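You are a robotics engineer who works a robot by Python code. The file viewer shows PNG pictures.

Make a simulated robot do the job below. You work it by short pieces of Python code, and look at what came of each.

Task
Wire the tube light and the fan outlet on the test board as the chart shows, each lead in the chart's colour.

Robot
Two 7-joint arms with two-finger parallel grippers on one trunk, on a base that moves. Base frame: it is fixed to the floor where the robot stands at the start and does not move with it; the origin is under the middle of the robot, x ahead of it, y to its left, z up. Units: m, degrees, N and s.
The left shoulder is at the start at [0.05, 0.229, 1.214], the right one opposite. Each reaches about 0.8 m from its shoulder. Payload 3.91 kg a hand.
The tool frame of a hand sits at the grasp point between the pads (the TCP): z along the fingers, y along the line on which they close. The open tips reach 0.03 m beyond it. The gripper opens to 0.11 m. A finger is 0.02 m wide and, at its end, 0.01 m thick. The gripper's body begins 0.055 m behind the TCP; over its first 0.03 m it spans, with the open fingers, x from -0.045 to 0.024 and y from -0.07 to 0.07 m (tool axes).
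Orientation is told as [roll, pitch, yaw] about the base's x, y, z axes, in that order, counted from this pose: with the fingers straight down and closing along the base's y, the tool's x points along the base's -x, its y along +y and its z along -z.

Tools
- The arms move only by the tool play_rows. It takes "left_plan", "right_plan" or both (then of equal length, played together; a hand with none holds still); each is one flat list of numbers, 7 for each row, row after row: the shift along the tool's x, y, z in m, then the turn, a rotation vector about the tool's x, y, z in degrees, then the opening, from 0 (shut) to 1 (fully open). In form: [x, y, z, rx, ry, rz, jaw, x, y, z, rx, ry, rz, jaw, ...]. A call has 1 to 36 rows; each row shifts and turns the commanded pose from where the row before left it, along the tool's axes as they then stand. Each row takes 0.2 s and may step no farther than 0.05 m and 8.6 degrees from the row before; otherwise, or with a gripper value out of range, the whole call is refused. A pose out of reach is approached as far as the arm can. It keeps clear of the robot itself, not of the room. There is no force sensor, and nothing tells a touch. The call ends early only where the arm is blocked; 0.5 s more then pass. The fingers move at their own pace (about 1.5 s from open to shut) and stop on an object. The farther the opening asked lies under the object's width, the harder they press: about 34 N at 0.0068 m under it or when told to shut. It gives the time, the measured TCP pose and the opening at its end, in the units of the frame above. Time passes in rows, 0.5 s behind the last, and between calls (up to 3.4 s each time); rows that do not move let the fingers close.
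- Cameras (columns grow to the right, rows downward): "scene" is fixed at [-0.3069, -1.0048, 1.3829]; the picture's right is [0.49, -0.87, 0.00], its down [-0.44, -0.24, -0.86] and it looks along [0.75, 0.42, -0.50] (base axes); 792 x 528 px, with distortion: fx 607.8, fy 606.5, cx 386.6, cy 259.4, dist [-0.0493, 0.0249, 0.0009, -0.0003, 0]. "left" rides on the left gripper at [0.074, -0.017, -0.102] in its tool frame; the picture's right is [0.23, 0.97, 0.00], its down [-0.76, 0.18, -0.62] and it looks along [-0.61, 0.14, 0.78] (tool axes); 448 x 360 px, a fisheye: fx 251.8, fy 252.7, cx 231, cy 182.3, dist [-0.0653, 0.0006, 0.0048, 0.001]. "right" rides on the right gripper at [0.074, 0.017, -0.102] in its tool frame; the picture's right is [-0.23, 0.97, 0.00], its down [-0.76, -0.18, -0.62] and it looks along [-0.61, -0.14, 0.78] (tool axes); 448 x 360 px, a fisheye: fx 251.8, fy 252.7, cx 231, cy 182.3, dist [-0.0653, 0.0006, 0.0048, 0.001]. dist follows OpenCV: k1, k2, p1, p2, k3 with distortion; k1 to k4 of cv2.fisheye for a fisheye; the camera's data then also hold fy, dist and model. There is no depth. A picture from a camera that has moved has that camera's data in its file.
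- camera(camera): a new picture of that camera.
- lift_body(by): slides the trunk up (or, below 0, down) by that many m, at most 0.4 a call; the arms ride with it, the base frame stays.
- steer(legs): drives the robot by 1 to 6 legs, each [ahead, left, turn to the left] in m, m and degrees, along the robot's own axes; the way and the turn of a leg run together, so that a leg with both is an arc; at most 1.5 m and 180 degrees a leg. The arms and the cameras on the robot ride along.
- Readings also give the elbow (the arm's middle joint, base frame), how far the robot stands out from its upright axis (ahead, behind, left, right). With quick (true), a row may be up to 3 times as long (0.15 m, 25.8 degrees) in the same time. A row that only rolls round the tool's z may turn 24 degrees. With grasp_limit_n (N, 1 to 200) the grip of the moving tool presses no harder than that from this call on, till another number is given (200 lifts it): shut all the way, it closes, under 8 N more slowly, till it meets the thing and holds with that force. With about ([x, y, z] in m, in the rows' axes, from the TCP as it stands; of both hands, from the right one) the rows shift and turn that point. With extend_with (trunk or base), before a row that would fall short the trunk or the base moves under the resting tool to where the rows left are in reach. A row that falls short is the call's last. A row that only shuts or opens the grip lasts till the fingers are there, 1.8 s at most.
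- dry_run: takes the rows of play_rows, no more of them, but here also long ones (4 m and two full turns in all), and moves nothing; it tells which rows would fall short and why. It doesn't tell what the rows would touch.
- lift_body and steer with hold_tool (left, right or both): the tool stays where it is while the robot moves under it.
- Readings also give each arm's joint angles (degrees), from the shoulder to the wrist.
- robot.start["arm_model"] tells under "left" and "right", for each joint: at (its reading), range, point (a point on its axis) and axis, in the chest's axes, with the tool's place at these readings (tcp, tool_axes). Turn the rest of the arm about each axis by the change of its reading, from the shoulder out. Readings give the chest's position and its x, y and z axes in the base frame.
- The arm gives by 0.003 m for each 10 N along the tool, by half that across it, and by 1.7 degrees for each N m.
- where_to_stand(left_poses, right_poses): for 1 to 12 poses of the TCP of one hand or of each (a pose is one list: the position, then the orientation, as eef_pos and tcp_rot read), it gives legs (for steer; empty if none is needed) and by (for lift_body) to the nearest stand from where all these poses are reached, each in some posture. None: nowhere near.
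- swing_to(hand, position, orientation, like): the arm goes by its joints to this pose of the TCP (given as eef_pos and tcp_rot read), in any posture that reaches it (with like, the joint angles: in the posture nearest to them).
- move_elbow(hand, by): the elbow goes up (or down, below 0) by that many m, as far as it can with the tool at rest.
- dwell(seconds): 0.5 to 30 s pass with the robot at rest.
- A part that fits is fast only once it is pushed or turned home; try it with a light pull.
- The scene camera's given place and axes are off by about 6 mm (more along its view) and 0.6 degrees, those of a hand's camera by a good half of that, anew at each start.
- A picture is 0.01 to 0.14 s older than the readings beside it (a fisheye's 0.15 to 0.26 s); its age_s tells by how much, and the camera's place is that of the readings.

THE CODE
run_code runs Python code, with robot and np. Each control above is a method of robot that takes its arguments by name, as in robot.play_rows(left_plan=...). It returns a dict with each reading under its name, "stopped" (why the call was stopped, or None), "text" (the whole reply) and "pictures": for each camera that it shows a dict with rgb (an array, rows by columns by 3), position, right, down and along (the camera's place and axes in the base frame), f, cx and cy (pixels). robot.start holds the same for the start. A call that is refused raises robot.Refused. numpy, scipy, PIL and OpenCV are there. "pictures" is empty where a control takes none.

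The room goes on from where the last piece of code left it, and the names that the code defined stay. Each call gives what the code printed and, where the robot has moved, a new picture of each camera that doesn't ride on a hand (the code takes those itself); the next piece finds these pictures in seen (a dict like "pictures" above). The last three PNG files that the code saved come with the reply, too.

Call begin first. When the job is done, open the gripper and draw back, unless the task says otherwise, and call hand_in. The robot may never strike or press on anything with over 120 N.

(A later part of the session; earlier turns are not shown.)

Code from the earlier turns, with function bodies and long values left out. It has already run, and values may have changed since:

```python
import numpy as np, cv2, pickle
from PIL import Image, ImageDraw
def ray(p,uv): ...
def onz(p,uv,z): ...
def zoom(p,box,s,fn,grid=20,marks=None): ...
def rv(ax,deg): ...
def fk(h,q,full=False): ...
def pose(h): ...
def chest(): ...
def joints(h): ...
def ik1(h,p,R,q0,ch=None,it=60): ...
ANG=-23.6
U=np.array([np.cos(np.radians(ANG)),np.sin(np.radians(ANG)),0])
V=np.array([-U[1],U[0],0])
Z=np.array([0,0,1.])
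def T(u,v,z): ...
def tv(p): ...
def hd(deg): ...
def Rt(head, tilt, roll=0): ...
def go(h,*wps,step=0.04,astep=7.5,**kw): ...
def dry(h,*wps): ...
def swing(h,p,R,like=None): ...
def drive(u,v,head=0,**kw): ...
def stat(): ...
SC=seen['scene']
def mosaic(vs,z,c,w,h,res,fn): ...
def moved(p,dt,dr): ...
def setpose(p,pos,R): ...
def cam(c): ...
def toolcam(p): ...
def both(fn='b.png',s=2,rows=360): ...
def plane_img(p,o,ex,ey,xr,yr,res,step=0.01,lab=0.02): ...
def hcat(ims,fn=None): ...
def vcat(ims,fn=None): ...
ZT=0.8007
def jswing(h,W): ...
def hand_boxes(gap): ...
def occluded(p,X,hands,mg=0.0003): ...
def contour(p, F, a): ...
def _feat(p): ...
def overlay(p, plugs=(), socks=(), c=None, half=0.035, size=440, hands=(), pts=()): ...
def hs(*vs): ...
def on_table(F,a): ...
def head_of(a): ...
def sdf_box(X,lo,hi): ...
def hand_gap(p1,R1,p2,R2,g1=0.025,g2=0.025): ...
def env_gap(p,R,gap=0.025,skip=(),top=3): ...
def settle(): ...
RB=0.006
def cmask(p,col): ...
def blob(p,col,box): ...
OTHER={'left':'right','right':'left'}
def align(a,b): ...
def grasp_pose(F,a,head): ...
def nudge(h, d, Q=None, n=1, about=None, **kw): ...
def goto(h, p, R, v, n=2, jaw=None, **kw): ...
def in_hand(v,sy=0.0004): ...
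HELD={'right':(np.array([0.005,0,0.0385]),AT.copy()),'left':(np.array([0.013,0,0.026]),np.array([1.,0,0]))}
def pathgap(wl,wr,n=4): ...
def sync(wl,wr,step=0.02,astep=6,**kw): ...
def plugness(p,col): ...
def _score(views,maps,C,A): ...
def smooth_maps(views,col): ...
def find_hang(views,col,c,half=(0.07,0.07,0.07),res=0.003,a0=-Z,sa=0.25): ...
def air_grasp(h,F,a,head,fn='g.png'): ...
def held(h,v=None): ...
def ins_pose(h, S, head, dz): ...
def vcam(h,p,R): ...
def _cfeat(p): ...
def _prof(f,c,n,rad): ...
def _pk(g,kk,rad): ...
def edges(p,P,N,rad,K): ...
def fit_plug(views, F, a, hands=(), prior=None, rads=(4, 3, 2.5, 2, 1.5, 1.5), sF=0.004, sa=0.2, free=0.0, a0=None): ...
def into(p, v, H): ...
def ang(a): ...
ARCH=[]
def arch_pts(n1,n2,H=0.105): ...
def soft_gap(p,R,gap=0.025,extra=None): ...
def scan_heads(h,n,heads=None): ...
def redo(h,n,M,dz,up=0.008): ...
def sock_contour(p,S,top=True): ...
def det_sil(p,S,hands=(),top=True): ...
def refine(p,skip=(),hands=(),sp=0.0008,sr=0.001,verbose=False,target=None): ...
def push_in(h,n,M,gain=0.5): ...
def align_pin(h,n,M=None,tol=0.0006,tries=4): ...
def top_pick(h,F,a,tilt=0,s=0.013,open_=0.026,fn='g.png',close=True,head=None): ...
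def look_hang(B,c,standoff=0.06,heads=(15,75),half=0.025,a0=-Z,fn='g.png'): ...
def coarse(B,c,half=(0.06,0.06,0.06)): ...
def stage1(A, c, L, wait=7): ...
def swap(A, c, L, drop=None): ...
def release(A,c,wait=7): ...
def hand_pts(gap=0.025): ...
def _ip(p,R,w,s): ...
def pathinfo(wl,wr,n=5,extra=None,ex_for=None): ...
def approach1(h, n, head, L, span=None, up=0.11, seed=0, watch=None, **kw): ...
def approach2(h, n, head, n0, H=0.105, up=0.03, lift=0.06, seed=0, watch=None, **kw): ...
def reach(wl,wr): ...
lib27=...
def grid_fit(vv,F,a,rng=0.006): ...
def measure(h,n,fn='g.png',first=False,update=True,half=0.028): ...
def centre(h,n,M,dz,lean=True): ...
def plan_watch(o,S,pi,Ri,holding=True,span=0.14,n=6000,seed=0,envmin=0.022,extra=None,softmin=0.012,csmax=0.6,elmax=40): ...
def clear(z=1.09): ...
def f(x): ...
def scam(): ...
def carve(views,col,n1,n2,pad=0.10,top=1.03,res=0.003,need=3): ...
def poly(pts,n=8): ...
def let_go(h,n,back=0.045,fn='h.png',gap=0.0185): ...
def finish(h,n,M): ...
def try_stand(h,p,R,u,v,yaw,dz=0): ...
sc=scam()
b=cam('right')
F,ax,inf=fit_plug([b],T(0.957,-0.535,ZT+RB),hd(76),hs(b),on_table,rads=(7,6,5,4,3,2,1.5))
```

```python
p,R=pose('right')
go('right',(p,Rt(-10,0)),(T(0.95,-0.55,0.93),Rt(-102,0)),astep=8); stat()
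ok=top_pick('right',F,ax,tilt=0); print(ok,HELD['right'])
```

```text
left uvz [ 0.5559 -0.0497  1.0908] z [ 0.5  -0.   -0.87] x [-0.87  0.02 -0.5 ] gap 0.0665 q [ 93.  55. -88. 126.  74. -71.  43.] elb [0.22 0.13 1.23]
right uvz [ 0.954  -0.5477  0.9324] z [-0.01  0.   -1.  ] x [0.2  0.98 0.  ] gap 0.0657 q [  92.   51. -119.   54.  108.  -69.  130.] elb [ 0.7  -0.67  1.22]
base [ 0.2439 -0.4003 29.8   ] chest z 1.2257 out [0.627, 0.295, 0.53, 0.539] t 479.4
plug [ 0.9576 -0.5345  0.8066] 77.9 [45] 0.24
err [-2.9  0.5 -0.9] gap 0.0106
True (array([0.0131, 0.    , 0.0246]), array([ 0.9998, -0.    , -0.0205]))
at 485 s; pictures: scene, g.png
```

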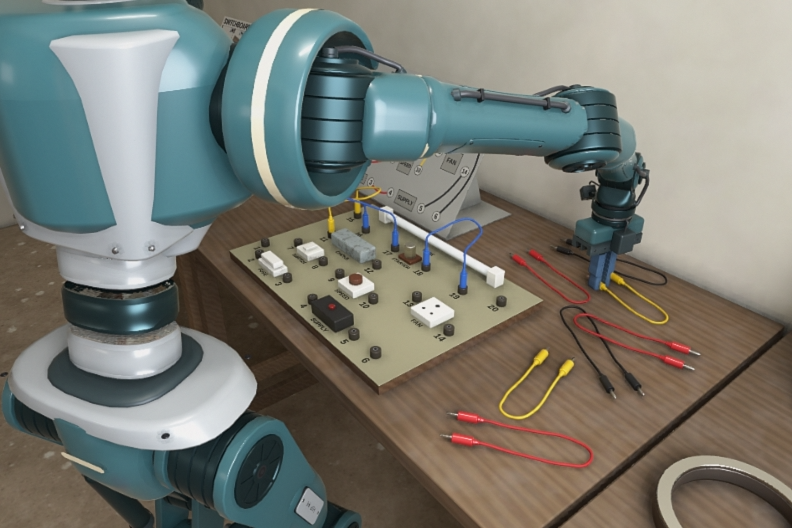

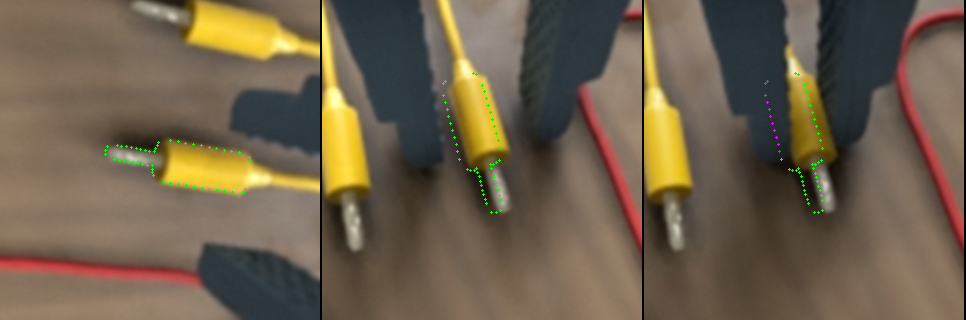

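```python
lib31=r'''
def hang_and_look(A,C,L):
    r=stage1(A,C,L)
    if r is None: return None
    F,ax,s,(a,b)=r; hcat([overlay(v,[(F,ax)],half=0.09,size=260) for v in(a,b)],'a.png')
    if s.min()<0.25: return F,ax,False
    F,ax,ok=look_hang(OTHER[A],F-ax*0.013,a0=ax,fn='h.png'); hcat([Image.open('a.png'),Image.open('h.png')],'a.png'); os.remove('h.png'); return F,ax,ok
def swap_and_look(A,C,L):
    if not swap(A,C,L): return None
    release(A,C); F,ax,s,(a,b)=coarse(A,C); hcat([overlay(v,[(F,ax)],half=0.09,size=260) for v in(a,b)],'a.png')
    if s.min()<0.25: return F,ax,False
    F,ax,ok=look_hang(A,F-ax*0.013,a0=ax,fn='h.png'); hcat([Image.open('a.png'),Image.open('h.png')],'a.png'); os.remove('h.png'); return F,ax,ok
import os
'''
open('lib.py','a').write(lib31); exec(lib31)
L=0.265
p,R=pose('right')
go('right',(p+Z*0.08-V*0.02,R),(T(0.90,-0.60,1.10),R),(T(0.80,-0.56,1.24),Rt(-30,15)),(T(0.70,-0.42,1.29),Rt(50,35)),step=0.025)
drive(0.14,-0.26,0)
C=T(0.58,-0.26,1.02)
F,ax,ok=hang_and_look('right',C,L); print(ok)
```

```text
hands 0.138  span max 0.383 env 0.202
coarse [ 0.5701 -0.2617  1.026 ] [-0.09  0.   -1.  ] [0.81 0.81]
hang [ 0.5708 -0.2586  1.0281] [-0.12  0.03 -0.99] [0.94 0.93] {'n': [44, 42], 'npin': [14, 12], 'sd': array([0.45, 0.47, 0.39]), 'sa': 0.4, 'rms': 0.22}
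True
at 510 s; pictures: scene, a.png
```

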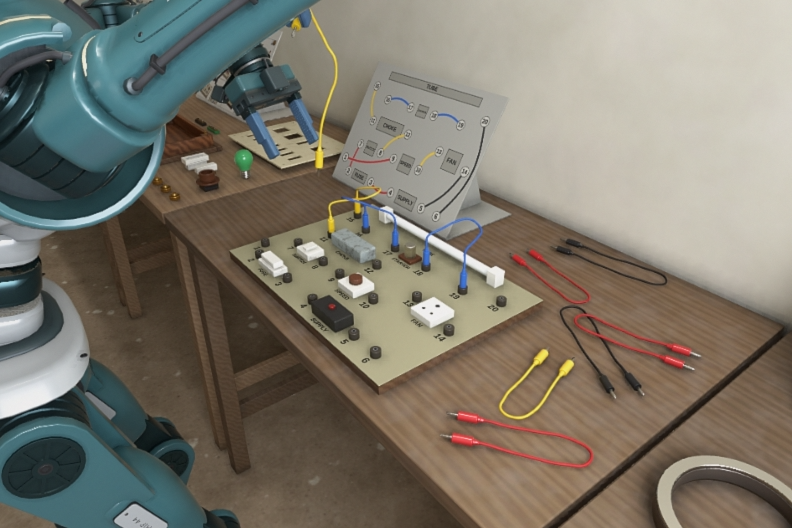

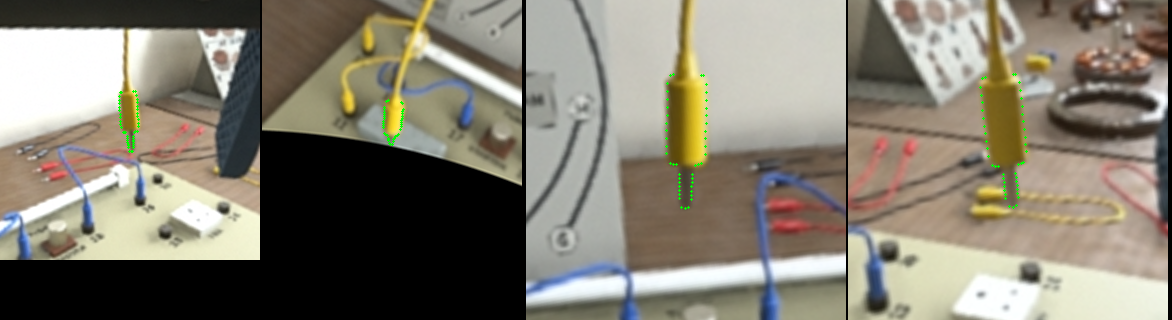

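```python
L=0.245
ok=air_grasp('left',F,ax,-45); print(ok)
if ok: F,ax,ok=swap_and_look('right',T(0.60,-0.26,1.03),L); print(ok)
scan_heads('right',12,[0,20,35,50,65,80]); scan_heads('left',8,[0,20,35,50,65])
```

```text
gap to other hand 0.046 [(0.1907, 'speed')]
err [ 1.1  0.6 -1.3] gap 0.0106 held (array([ 0.0072, -0.    ,  0.0377]), array([0.5759, 0.    , 0.8175]))
True
hands 0.054  span max 0.203 env 0.117
time: 521.3
left_eef_pos: [0.4369, -0.4316, 1.2216]
left_tcp_rot: [0.0, -34.5, -68.6]
left_finger_gap: 0.0106
left_joint angles: [107.3, 34.9, -78.1, 112.9, 91.9, -75.8, 36.5]
left_elbow: [0.4576, -0.0442, 1.3]
right_eef_pos: [0.3497, -0.5194, 1.0635]
right_tcp_rot: [0.3, -64.5, 21.3]
right_finger_gap: 0.088
right_joint angles: [82.4, 63.1, -101.4, 143.6, 14.1, -39.9, 70.5]
right_elbow: [0.024, -0.8266, 1.1938]
right hand out of reach, approached as far as the arm can: row 6 (row 6: joint 4 at its end (1 is at the shoulder); short by 0.011 m and 7.0 degrees)
right joints allow a turn about the
coarse [ 0.592  -0.2714  1.0035] [-0.27  0.23 -0.94] [0.8  0.91]
hang [ 0.5925 -0.2707  1.0043] [-0.27  0.29 -0.92] [0.99 0.92 0.77] {'n': [32, 32, 29], 'npin': [2, 4, 12], 'sd': array([0.42, 0.35, 0.33]), 'sa': 0.46, 'rms': 0.29}
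True
0 [(-0.0467, 'table'), (-0.015, 'speed')] soft 0.057 ik True 6.0
20 [(-0.0467, 'table'), (-0.0197, 'speed')] soft 0.061 ik True 10.0
35 [(-0.0467, 'table'), (-0.0213, 'speed')] soft 0.065 ik True 19.0
50 [(-0.0467, 'table'), (-0.0172, 'speed')] soft 0.062 ik True 5.0
65 [(-0.0467, 'table'), (-0.0118, 'fan')] soft 0.055 ik False 1.0
80 [(-0.0467, 'table'), (-0.0233, 'fan')] soft 0.022 ik True 42.0
0 [(0.0025, 'switch'), (0.0351, 'table')] soft 0.071 ik True 36.0
-20 [(0.0015, 'switch'), (0.0329, 'choke')] soft 0.065 ik True 33.0
-35 [(0.0025, 'switch'), (0.0292, 'choke')] soft 0.056 ik True 33.0
-50 [(0.0049, 'switch'), (0.0269, 'choke')] soft 0.047 ik True 36.0
-65 [(0.0086, 'switch'), (0.0261, 'choke')] soft 0.033 ik True 41.0
at 533 s; pictures: scene, g.png, a.png
```

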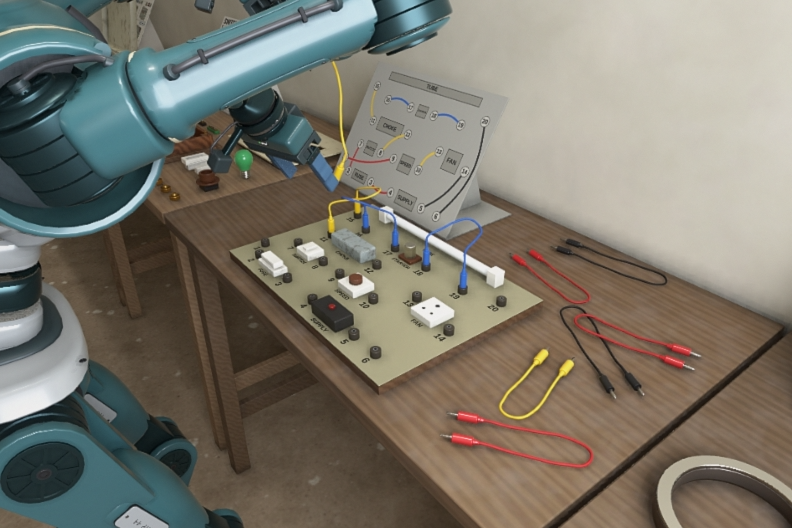

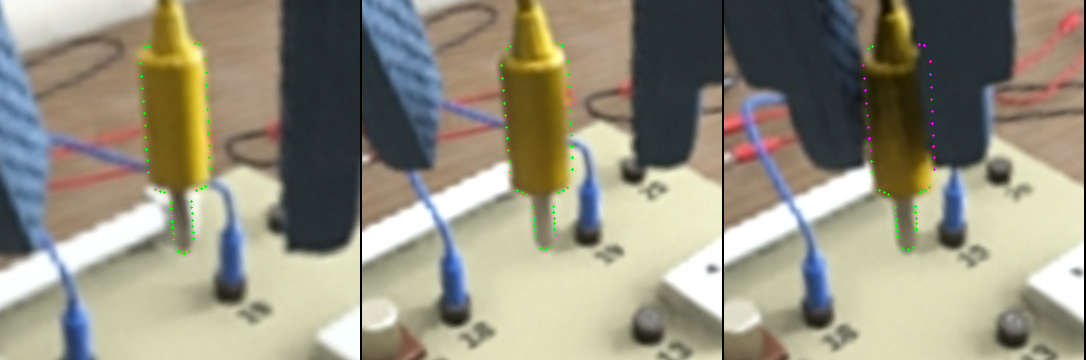

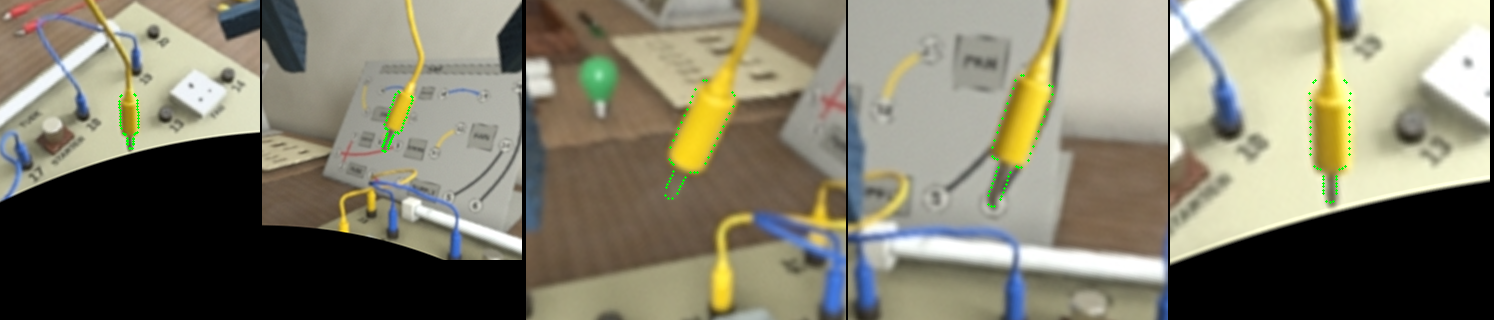

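```python
ok=air_grasp('right',F,ax,45); print(ok)
scan_heads('right',12,[0,20,35,50,65,80])
```

```text
gap to other hand 0.069 [(0.1535, 'speed')]
err [ 0.3 -1.5 -0.2] gap 0.0103 held (array([ 0.0087, -0.    ,  0.0371]), array([0.5758, 0.    , 0.8176]))
True
0 [(0.002, 'choke'), (0.0266, 'speed')] soft 0.018 ik True 26.0
20 [(0.0026, 'choke'), (0.0278, 'speed')] soft 0.043 ik True 25.0
35 [(0.0026, 'choke'), (0.026, 'speed')] soft 0.047 ik True 23.0
50 [(0.0028, 'choke'), (0.0199, 'speed')] soft 0.028 ik True 21.0
65 [(0.0047, 'choke'), (0.0163, 'speed')] soft 0.016 ik True 27.0
80 [(0.0087, 'choke'), (0.0182, 'speed')] soft 0.005 ik True 39.0
at 538 s; pictures: scene, g.png
```

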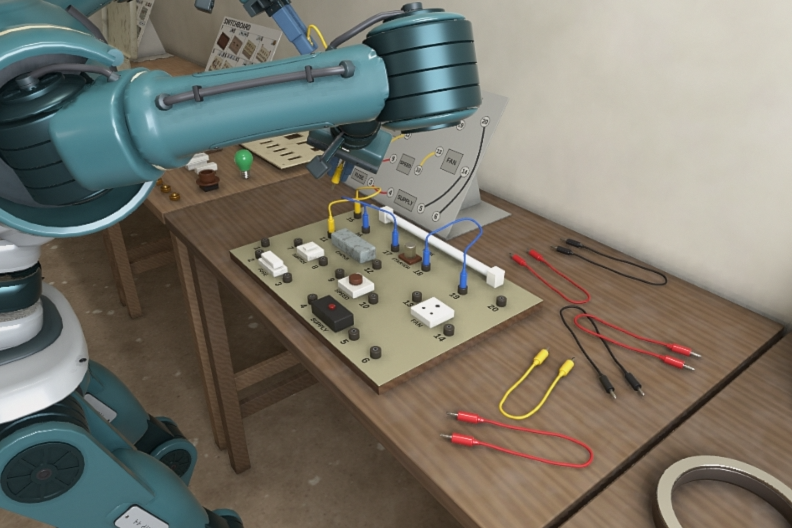

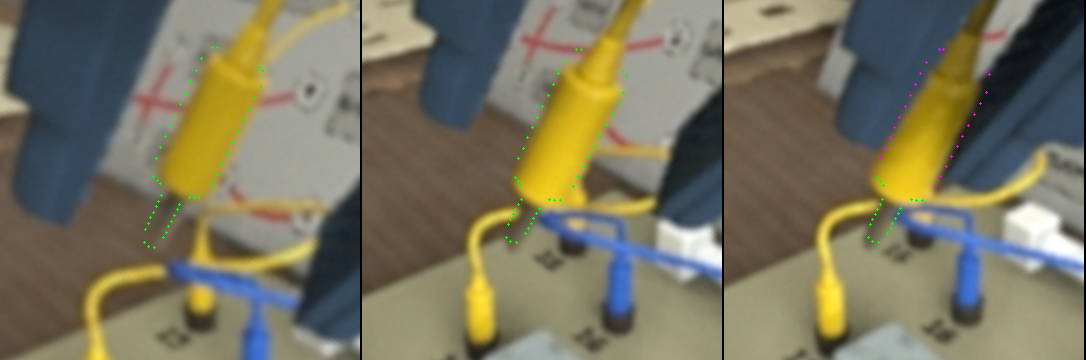

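```python
if approach1('right',12,55,L,softmin=0.025): M=align_pin('right',12)
```

```text
watch [ 0.599 -0.159  0.914] head 4 tilt 55 D 0.231 el 21 cos 0.28
{'hands': np.float64(0.036), 'span': np.float64(0.177), 'env': np.float64(0.026), 'softL': np.float64(0.035), 'softR': np.float64(0.026)}
tip [-2.27 -2.89 10.89] lean [-0.5 -0.2] n [16, 23] [10, 14] 0.2 sock [0.11, 0.15] [0.08] held [ 9.9 -0.5 37.7] 35.3
tip [1.43 0.56 6.54] lean [-0.8 -0.3] n [18, 22] [12, 12] 0.23 sock [0.08, 0.03] [0.1, 0.05] held [10.  -0.5 37.4] 35.5
tip [-0.41  0.05  2.49] lean [-0.8 -0.2] n [11, 17] [4, 8] 0.1 sock [0.08, 0.15] [0.18, 0.26] held [ 9.8 -0.6 37.9] 35.5
at 546 s; pictures: scene, a.png
```

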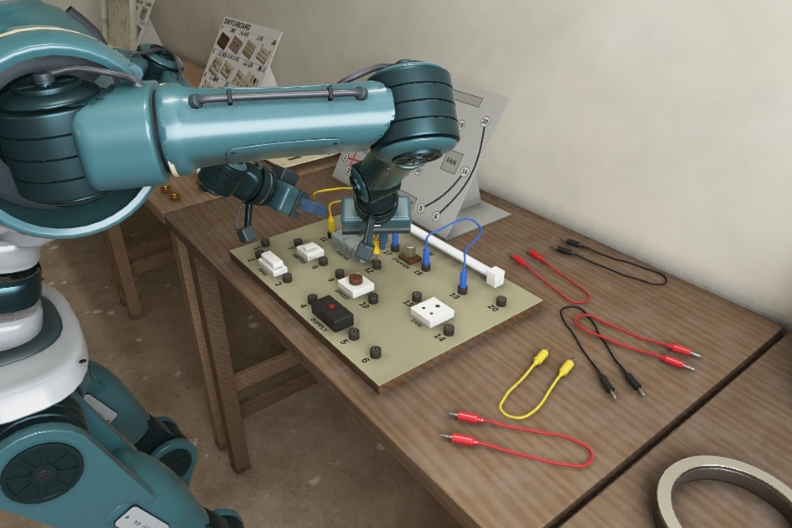

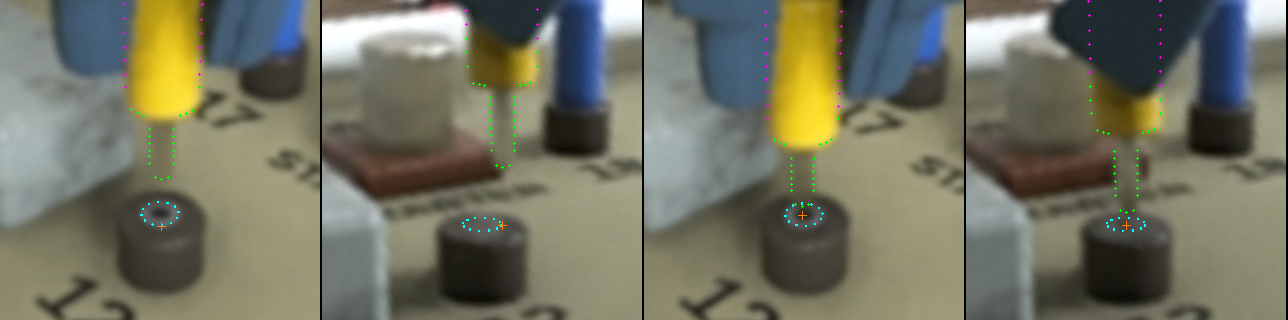

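```python
if finish('right',12,M) and approach2('left',8,-35,12,softmin=0.02): M=align_pin('left',8)
```

```text
tip [ 0.16  0.31 -3.6 ] lean [-0.6 -0.8] n [11, 15] [4, 6] 0.19 sock [0.13] [0.09] held [ 9.9 -0.6 38. ] 35.7
tip [  0.19   0.2  -15.9 ] lean [-0.4 -0.2] n [7, 11] [0, 2] 0.16 sock [0.15] [0.02] held [10.  -0.5 38. ] 35.4
tip [  0.11   0.14 -15.91] lean [-0.3 -0.2] n [7, 11] [0, 2] 0.14 sock [0.11] [0.04] held [10.  -0.5 37.9] 35.5
lag mm 7.6
tip [ -0.19  -0.25 -15.83] lean [-0.8 -0.9] n [7, 12] [0, 4] 0.22 sock [0.09] [0.03] held [10.3 -0.4 37.6] 36.2
seated 12 [ 0.1 -0.2 -0.4] [-0.8 -0.6] [30, 28]
done 12
watch [ 0.572 -0.286  0.895] head 74 tilt 48 D 0.218 el 22 cos 0.14
{'hands': np.float64(0.025), 'span': np.float64(0.164), 'env': np.float64(0.025), 'softL': np.float64(0.035), 'softR': np.float64(0.034)}
tip [ 0.8   0.   14.48] lean [-0.  -0.2] n [6, 24] [0, 12] 0.14 sock [0.17, 0.13] [0.18] held [ 8.1 -0.1 36.6] 34.9
tip [ 0.64 -0.41  6.3 ] lean [ 0.1 -0. ] n [12, 21] [6, 10] 0.24 sock [0.17, 0.32] [0.21] held [ 8.  -0.1 36.8] 35.0
tip [-0.55  0.43  3.61] lean [0.1 0.1] n [18, 21] [12, 10] 0.23 sock [0.12, 0.11] [0.24] held [ 8.  -0.2 36.6] 35.0
tip [-1.81  0.56  3.8 ] lean [0.2 0.2] n [16, 25] [10, 14] 0.22 sock [0.2] [0.16] held [ 8.  -0.2 36.6] 35.0
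tip [ 1.69 -0.3   3.8 ] lean [0.1 0.4] n [16, 20] [10, 8] 0.25 sock [0.16, 0.1] [0.18] held [ 8.1 -0.3 36.6] 35.2
tip [-0.65 -0.12  3.67] lean [0.2 0.4] n [16, 19] [10, 8] 0.24 sock [0.22, 0.02] [0.2] held [ 8.  -0.3 36.6] 35.1
at 567 s; pictures: scene, g.png, a.png
```

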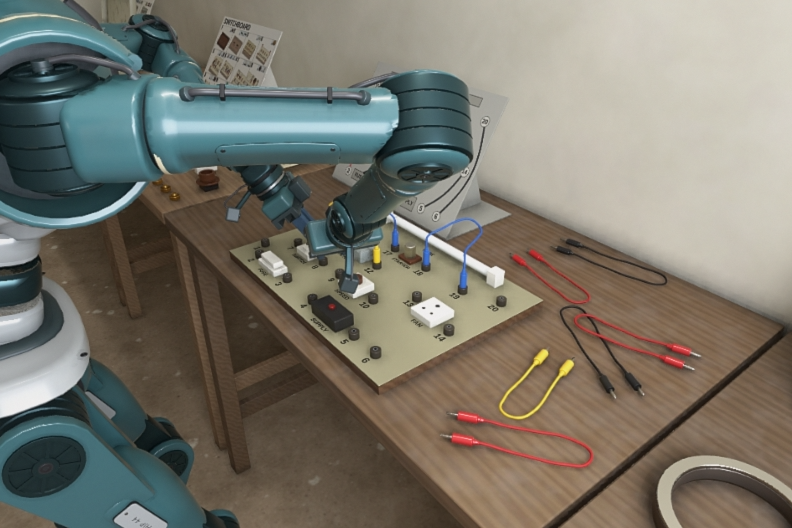

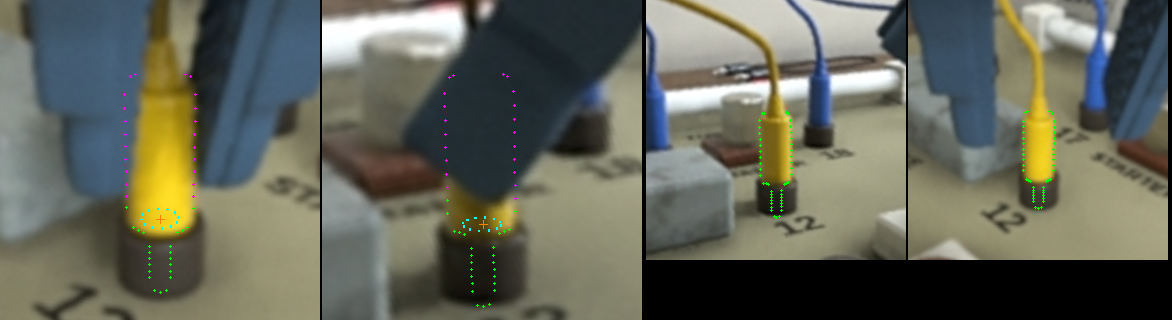

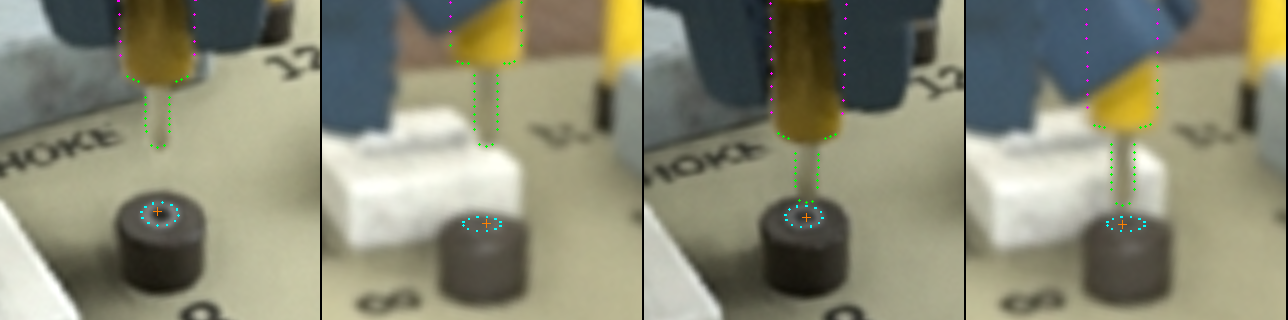

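```python
if finish('left',8,M):
    clear(); a,b=both(rows=240)
```

```text
tip [-0.01  0.11 -3.88] lean [ 0.2 -0. ] n [14, 21] [8, 10] 0.23 sock [0.24] [0.23] held [ 8.  -0.2 36.7] 35.1
tip [ -0.3   -0.2  -16.46] lean [-0.1 -0.2] n [11, 13] [4, 2] 0.21 sock None [0.23] held [ 8.4 -0.3 37. ] 35.5
tip [ -0.3    0.14 -16.35] lean [0.  0.2] n [9, 11] [2, 0] 0.19 sock [0.34] [0.28] held [ 8.5 -0.3 36.8] 35.8
lag mm 6.3
tip [ -0.3    0.09 -16.39] lean [-0.1  0.4] n [7, 13] [0, 2] 0.16 sock None [0.19] held [ 8.5 -0.2 36.8] 35.5
seated 8 [-0.  -0.3 -0.8] [ 0.4 -0.6] [30, 32]
done 8
time: 584.1
left_eef_pos: [0.4599, -0.3305, 1.08]
left_tcp_rot: [-0.6, -31.8, -54.9]
left_finger_gap: 0.0665
left_joint angles: [113.1, 53.0, -110.1, 131.4, 74.9, -57.9, 51.9]
left_elbow: [0.4278, 0.0464, 1.2915]
right_eef_pos: [0.3784, -0.5661, 1.074]
right_tcp_rot: [2.3, -38.6, 26.2]
right_finger_gap: 0.0665
right_joint angles: [31.0, 10.9, -9.7, 126.5, -133.7, 114.9, 172.5]
right_elbow: [0.1209, -0.6391, 0.9647]
right hand out of reach, approached as far as the arm can: row 12 (row 12: joint 6, 7 at its end (1 is at the shoulder); short by 0.009 m and 5.0 degrees)
left joints allow a turn a
at 584 s; pictures: scene, g.png, b.png
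```

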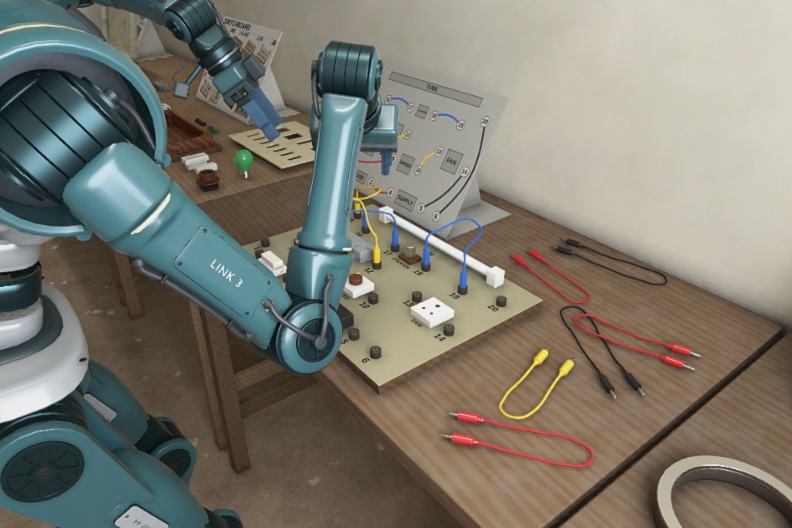

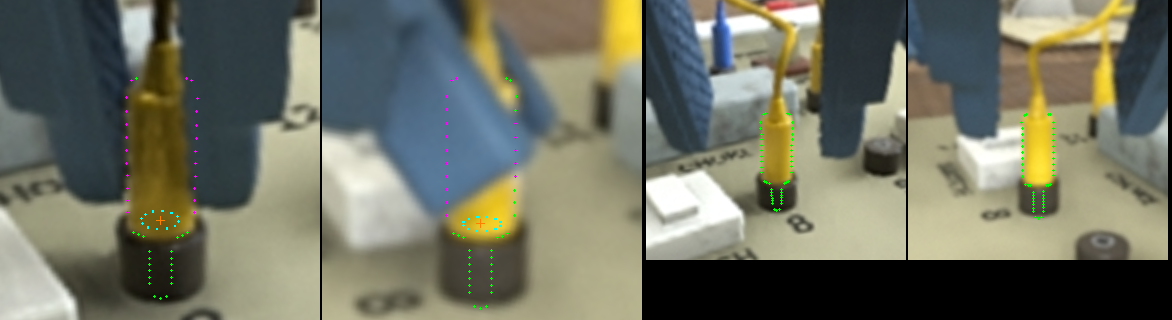

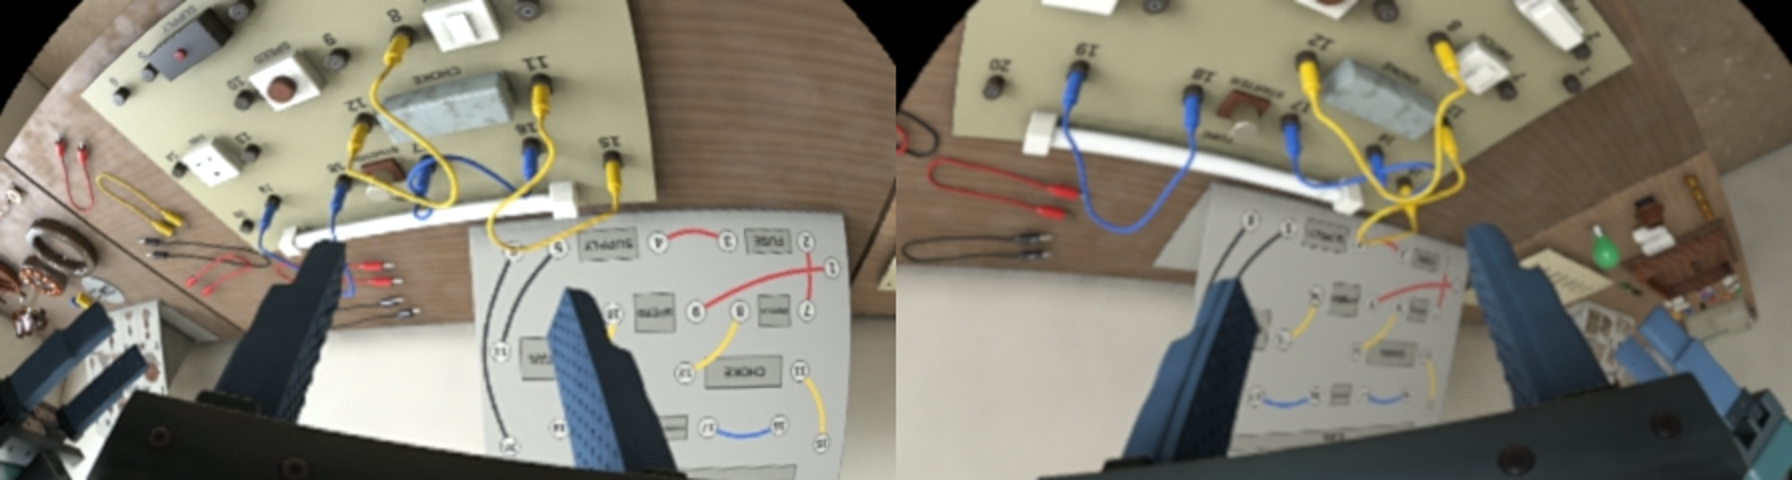

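```python
lib32=r'''
def jpath_ok(h,W,zmin=1.0):
    cp,cR=chest(); qa=joints(h); o=[]
    for qb in W:
        for s in np.linspace(0,1,7)[1:]:
            x,R,pts,_=fk(h,qa+(qb-qa)*s,True); p=cR@x+cp; R=cR@R; X=hand_pts()[0]@R.T+p
            o.append((X[:,2].min(),hand_gap(p,R,*pose(OTHER[h])),(cR@pts[3]+cp)[2],-tv(X)[:,0].max(),(X@cR[:,0]).min()-cp@cR[:,0]))
        qa=qb
    o=np.array(o).min(0); print('low %.2f other %.2f elbow %.2f umax %.2f ahead %.2f'%(o[0],o[1],o[2],-o[3],o[4])); return o[0]>zmin and o[1]>0.04 and o[4]>0.2
def jswing(h,W):
    for q in W:
        cp,cR=chest(); x,R=fk(h,q)
        try: swing(h,cR@x+cp,cR@R,like=q)
        except robot.Refused as e: print(e); return False
    return True
'''
open('lib.py','a').write(lib32); exec(lib32)
go('left',(T(0.58,0.0,1.12),Rt(-20,30)))
qa=joints('right'); qb=np.array([112,58,-98,122,80,-68,46.])
for W in ([qa+(qb-qa)*s for s in(0.25,0.5,0.75,1)],[np.array([60,40,-45,120,-90,70,160.]),np.array([90,55,-80,120,-40,20,130.]),np.array([105,58,-95,120,30,-25,90.]),qb]):
    print(jpath_ok('right',W))
```

```text
low 1.07 other 0.15 elbow 0.98 umax 0.69 ahead 0.22
True
low 1.07 other 0.17 elbow 0.98 umax 0.72 ahead 0.29
True
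at 585 s; pictures: scene
```

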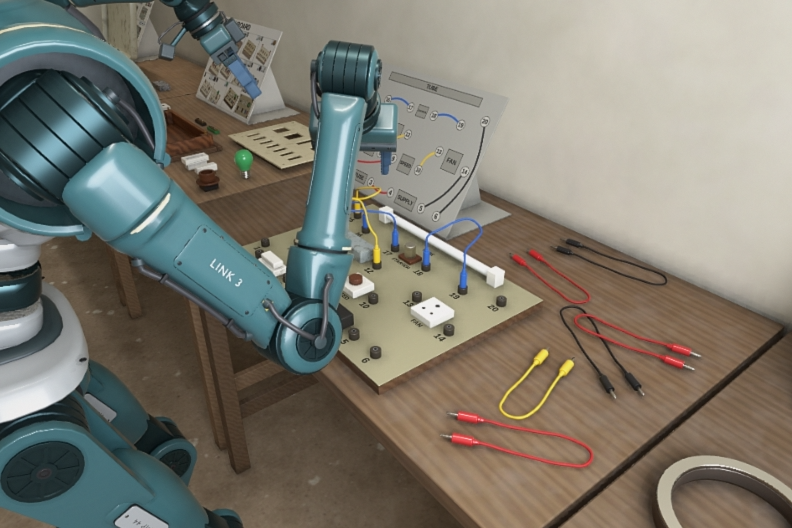

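```python
jswing('right',W)
ARCH.append(poly([(0.595,-0.21,0.865),(0.60,-0.215,0.90),(0.66,-0.205,0.945),(0.675,-0.25,0.92),(0.665,-0.279,0.865)]))
drive(0.15,-0.38)
go('right',(T(0.62,-0.55,1.08),Rt(100,10),0.5),(T(0.70,-0.63,0.95),Rt(188,0)),step=0.03); settle(); b=cam('right'); stat()
F,ax,inf=fit_plug([b],T(0.745,-0.655,ZT+RB),hd(12),hs(b),on_table,rads=(7,6,5,4,3,2,1.5)); print(tv(F),head_of(ax),inf)
hcat([plane_img(b,T(0,0,ZT+RB),-V,U,(0.52,0.82),(0.55,0.85),0.0006,0.02,0.04),overlay(b,[(F,ax)],size=400)],'g.png');
```

```text
left uvz [ 0.5889 -0.1207  1.1185] z [ 0.47 -0.17 -0.86] x [-0.81  0.3  -0.5 ] gap 0.0665 q [ 119.   71. -109.  125.   85.  -66.   36.] elb [0.3  0.14 1.27]
right uvz [ 0.7004 -0.6315  0.9491] z [ 0.   -0.01 -1.  ] x [0.99 0.14 0.  ] gap 0.0553 q [  87.   40. -100.   76.   91.  -78. -152.] elb [ 0.45 -0.79  1.2 ]
base [ 0.1465 -0.3775  0.7   ] chest z 1.2168 out [0.651, 0.295, 0.581, 0.48] t 600.7
[ 0.7384 -0.6548  0.8067] 16.23828496034828 {'n': [48], 'npin': [18], 'sd': array([0.19, 0.13, 0.45]), 'sa': 1.19, 'rms': 0.28}
at 601 s; pictures: scene, g.png
```

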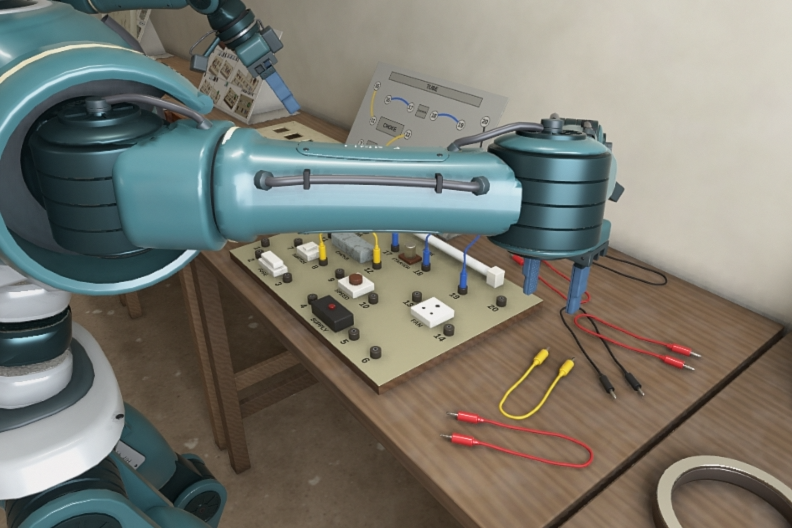

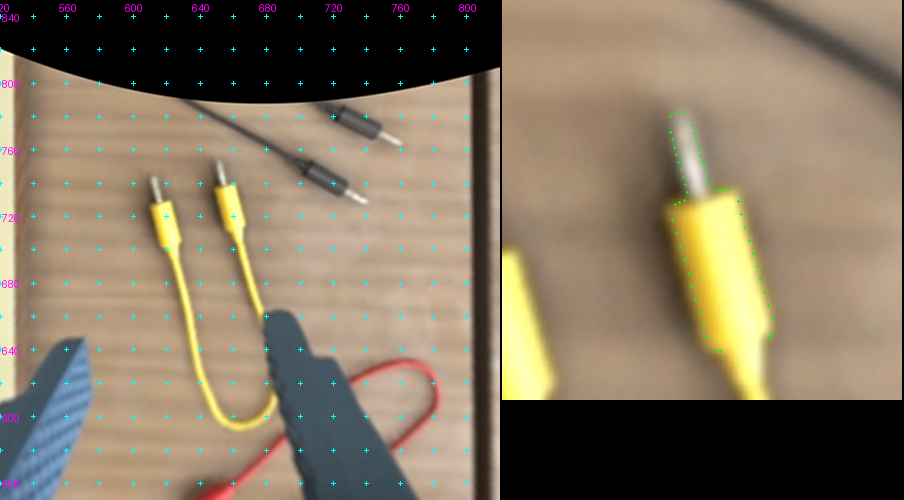

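```python
L=0.245
if top_pick('right',F,ax,tilt=0,head=190):
    p,R=pose('right')
    go('right',(p+Z*0.10-U*0.03,R),(T(0.66,-0.65,1.14),Rt(150,0)),(T(0.62,-0.58,1.26),Rt(70,25)),step=0.025)
    F,ax,ok=hang_and_look('right',T(0.61,-0.38,1.02),L); print(ok)
```

```text
plug [ 0.7388 -0.6539  0.8066] 15.6 [44] 0.17
err [ 0.8 -0.3  0.8] gap 0.0106
hands 0.127  span max 0.398 env 0.192
coarse [ 0.6185 -0.3993  1.0077] [ 0.05 -0.16 -0.99] [0.86 0.86]
hang [ 0.6184 -0.3971  1.0077] [-0.   -0.12 -0.99] [0.76 0.88 0.75] {'n': [29, 41, 20], 'npin': [6, 12, 0], 'sd': array([0.42, 0.47, 0.36]), 'sa': 0.49, 'rms': 0.23}
True
at 626 s; pictures: scene, g.png, a.png
```

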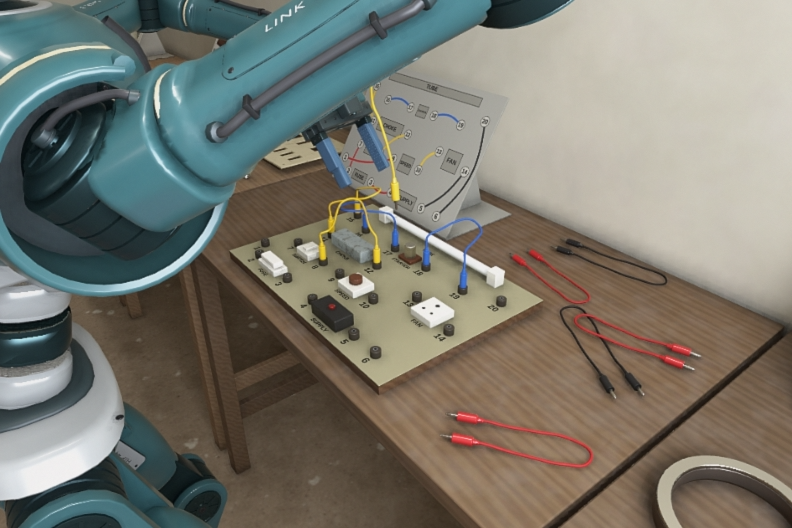

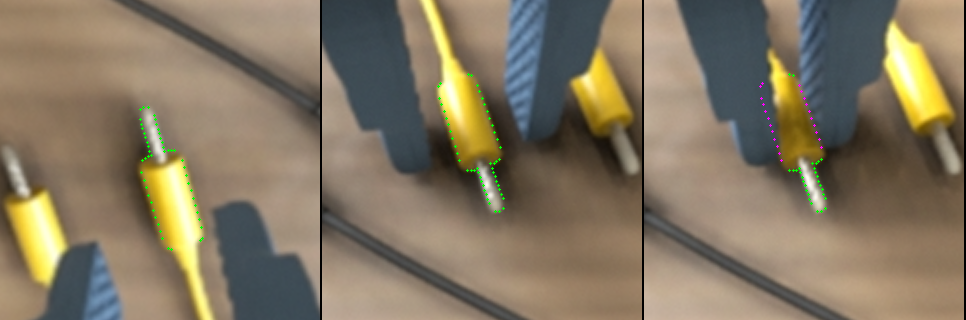

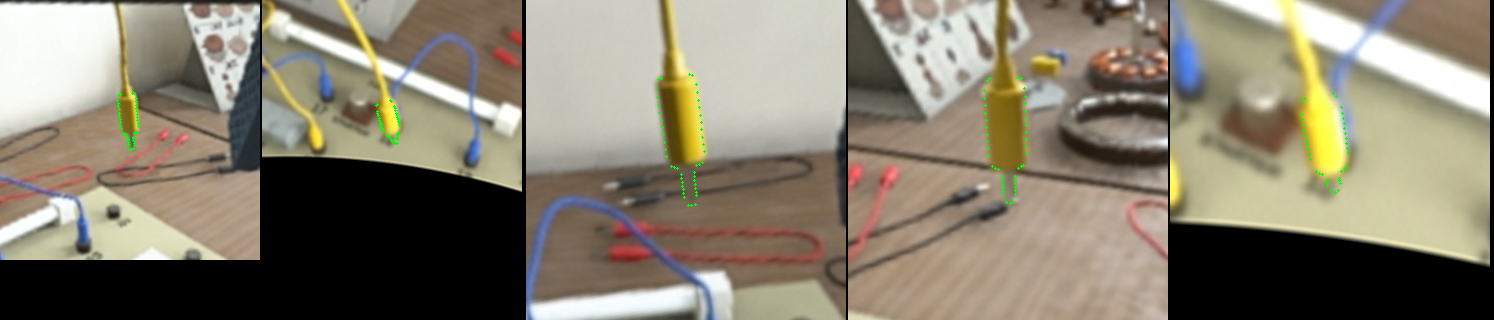

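```python
ok=air_grasp('left',F,ax,-45); print(ok)
if ok: F,ax,ok=swap_and_look('right',T(0.635,-0.38,1.045),L); print(ok)
```

```text
gap to other hand 0.063 [(0.1647, 12)]
err [-0.1 -0.1  1.5] gap 0.0102 held (array([0.0076, 0.    , 0.038 ]), array([0.579 , 0.    , 0.8153]))
True
hands 0.065  span max 0.201 env 0.141
coarse [ 0.6152 -0.3849  1.0297] [-0.18  0.19 -0.97] [0.85 0.93]
hang [ 0.6136 -0.3849  1.0307] [-0.19  0.23 -0.95] [0.87 0.87] {'n': [25, 21], 'npin': [10, 0], 'sd': array([0.59, 0.48, 1.04]), 'sa': 0.96, 'rms': 0.34}
True
at 649 s; pictures: scene, g.png, a.png
```

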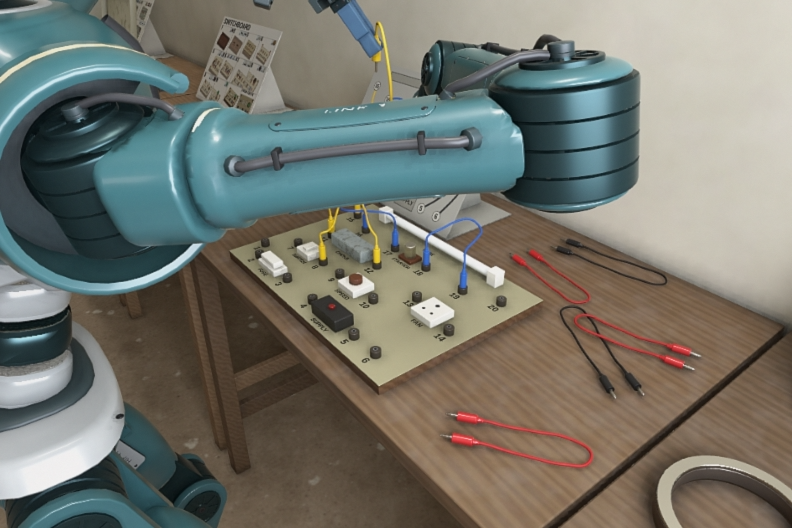

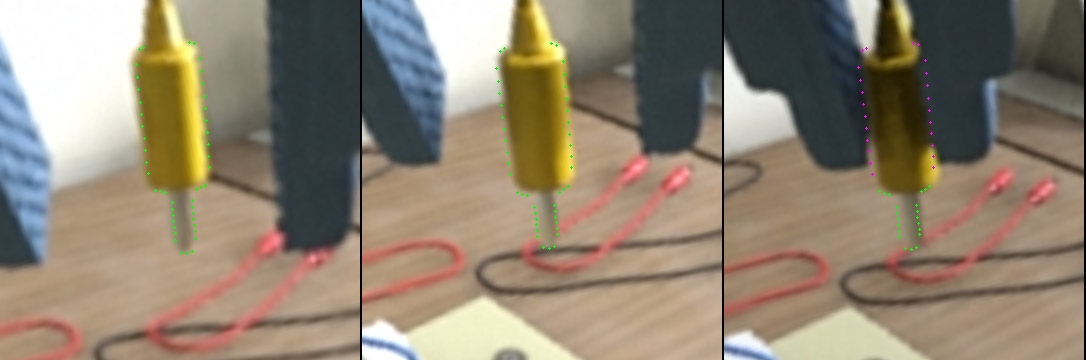

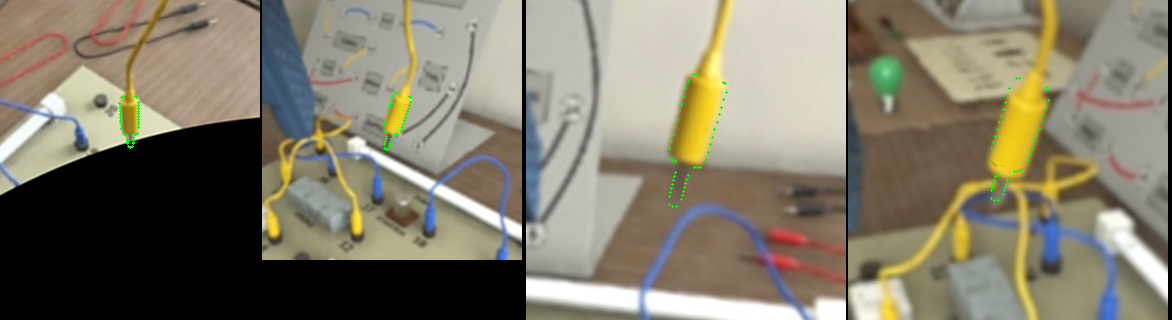

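```python
ok=air_grasp('right',F,ax,45); print(ok)
scan_heads('right',13,[20,35,50,65,80]); scan_heads('left',10,[-15,0,15,30,45]); stat()
```

```text
gap to other hand 0.064 [(0.1832, 19)]
err [-0.3 -1.9 -0.9] gap 0.0104 held (array([ 0.0088, -0.    ,  0.0368]), array([ 0.5688, -0.    ,  0.8225]))
True
20 [(0.0029, 'fan'), (0.0352, 'table')] soft 0.060 ik True 27.0
35 [(0.0043, 'fan'), (0.0352, 'table')] soft 0.058 ik True 26.0
50 [(0.007, 'fan'), (0.0352, 'table')] soft 0.052 ik True 26.0
65 [(0.0109, 'fan'), (0.0352, 'table')] soft 0.033 ik True 28.0
80 [(0.0161, 'fan'), (0.0352, 'table')] soft 0.014 ik True 38.0
15 [(0.0031, 'speed'), (0.0318, 'supply')] soft 0.091 ik True 21.0
0 [(0.0043, 'speed'), (0.0355, 'table')] soft 0.087 ik True 21.0
-15 [(0.0033, 'speed'), (0.0318, 'supply')] soft 0.077 ik True 22.0
-30 [(0.0038, 'speed'), (0.0283, 'supply')] soft 0.061 ik True 24.0
-45 [(0.0058, 'speed'), (0.0263, 'supply')] soft 0.046 ik True 26.0
left uvz [ 0.6103 -0.3363  1.2364] z [ 0.4  -0.41 -0.82] x [-0.58  0.58 -0.57] gap 0.0102 q [124.  35. -98. 106. 104. -62.  28.] elb [0.41 0.01 1.36]
right uvz [ 0.6109 -0.4023  1.0632] z [ 0.24  0.6  -0.76] x [-0.7  -0.44 -0.57] gap 0.0104 q [ 104.   39. -109.  112.   94.  -37.   33.] elb [ 0.45 -0.79  1.27]
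base [ 0.1465 -0.3775  0.7   ] chest z 1.2174 out [0.503, 0.295, 0.451, 0.477] t 654.1
at 654 s; pictures: scene, g.png
```

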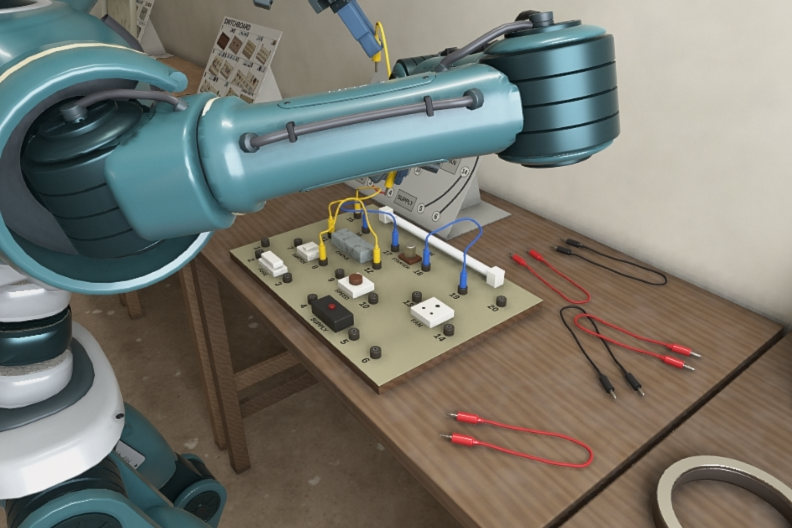

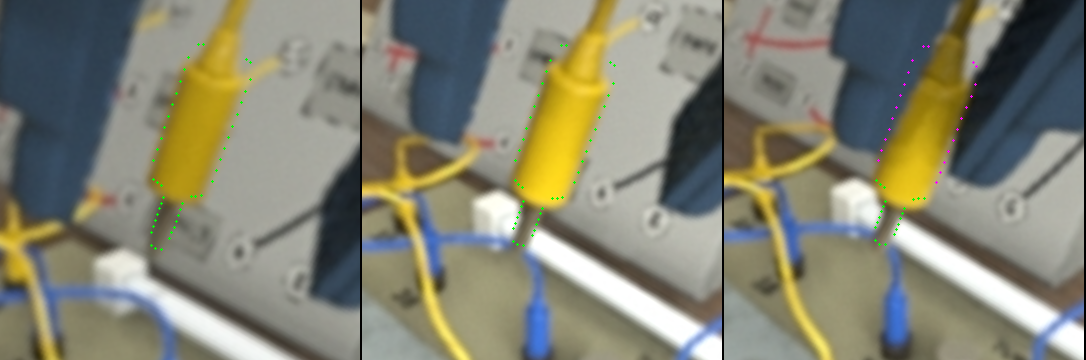

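```python
src=lib27[lib27.index('def plan_watch'):].replace("or q[3]<25: continue","or q[3]<25 or q[5]>-18: continue")
open('lib.py','a').write(src); exec(src)
if approach1('right',13,55,L,softmin=0.025): M=align_pin('right',13); print(joints('left'),joints('right'))
```

```text
watch [ 0.607 -0.319  0.917] head -34 tilt 56 D 0.234 el 21 cos 0.03
{'hands': np.float64(0.026), 'span': np.float64(0.165), 'env': np.float64(0.032), 'softL': np.float64(0.027), 'softR': np.float64(0.052)}
tip [-0.68  0.04 11.79] lean [0.2 0.4] n [18, 25] [12, 12] 0.22 sock [0.12, 0.07] [0.11] held [ 9.2 -0.4 40.8] 33.9
tip [ 1.21 -0.22  5.22] lean [0.1 0.7] n [19, 24] [12, 12] 0.23 sock [0.09, 0.05] [0.05] held [ 9.1 -0.5 40.6] 33.8
tip [-0.3   0.89  3.23] lean [-0.1  0.4] n [19, 26] [12, 14] 0.22 sock [0.13, 0.03] [0.03] held [ 9.1 -0.5 40.6] 34.2
tip [-0.92  0.09  3.82] lean [-0.3  0.4] n [19, 24] [12, 12] 0.22 sock [0.09, 0.04] [0.04] held [ 9.2 -0.5 40.5] 34.2
tip [ 0.95 -0.38  4.15] lean [-0.3  0.3] n [19, 22] [12, 10] 0.23 sock [0.07, 0.06] [0.05] held [ 9.2 -0.5 40.5] 34.4
tip [-0.41 -0.52  3.14] lean [-0.5  0.2] n [17, 26] [10, 14] 0.22 sock [0.26, 0.16] [0.05] held [ 9.1 -0.5 40.7] 34.5
[  74.9   39.9 -112.1  117.4    0.7  -46.2   87.7] [  88.4   29.4 -119.9   97.2   64.9  -27.7   30.5]
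at 667 s; pictures: scene, a.png
```

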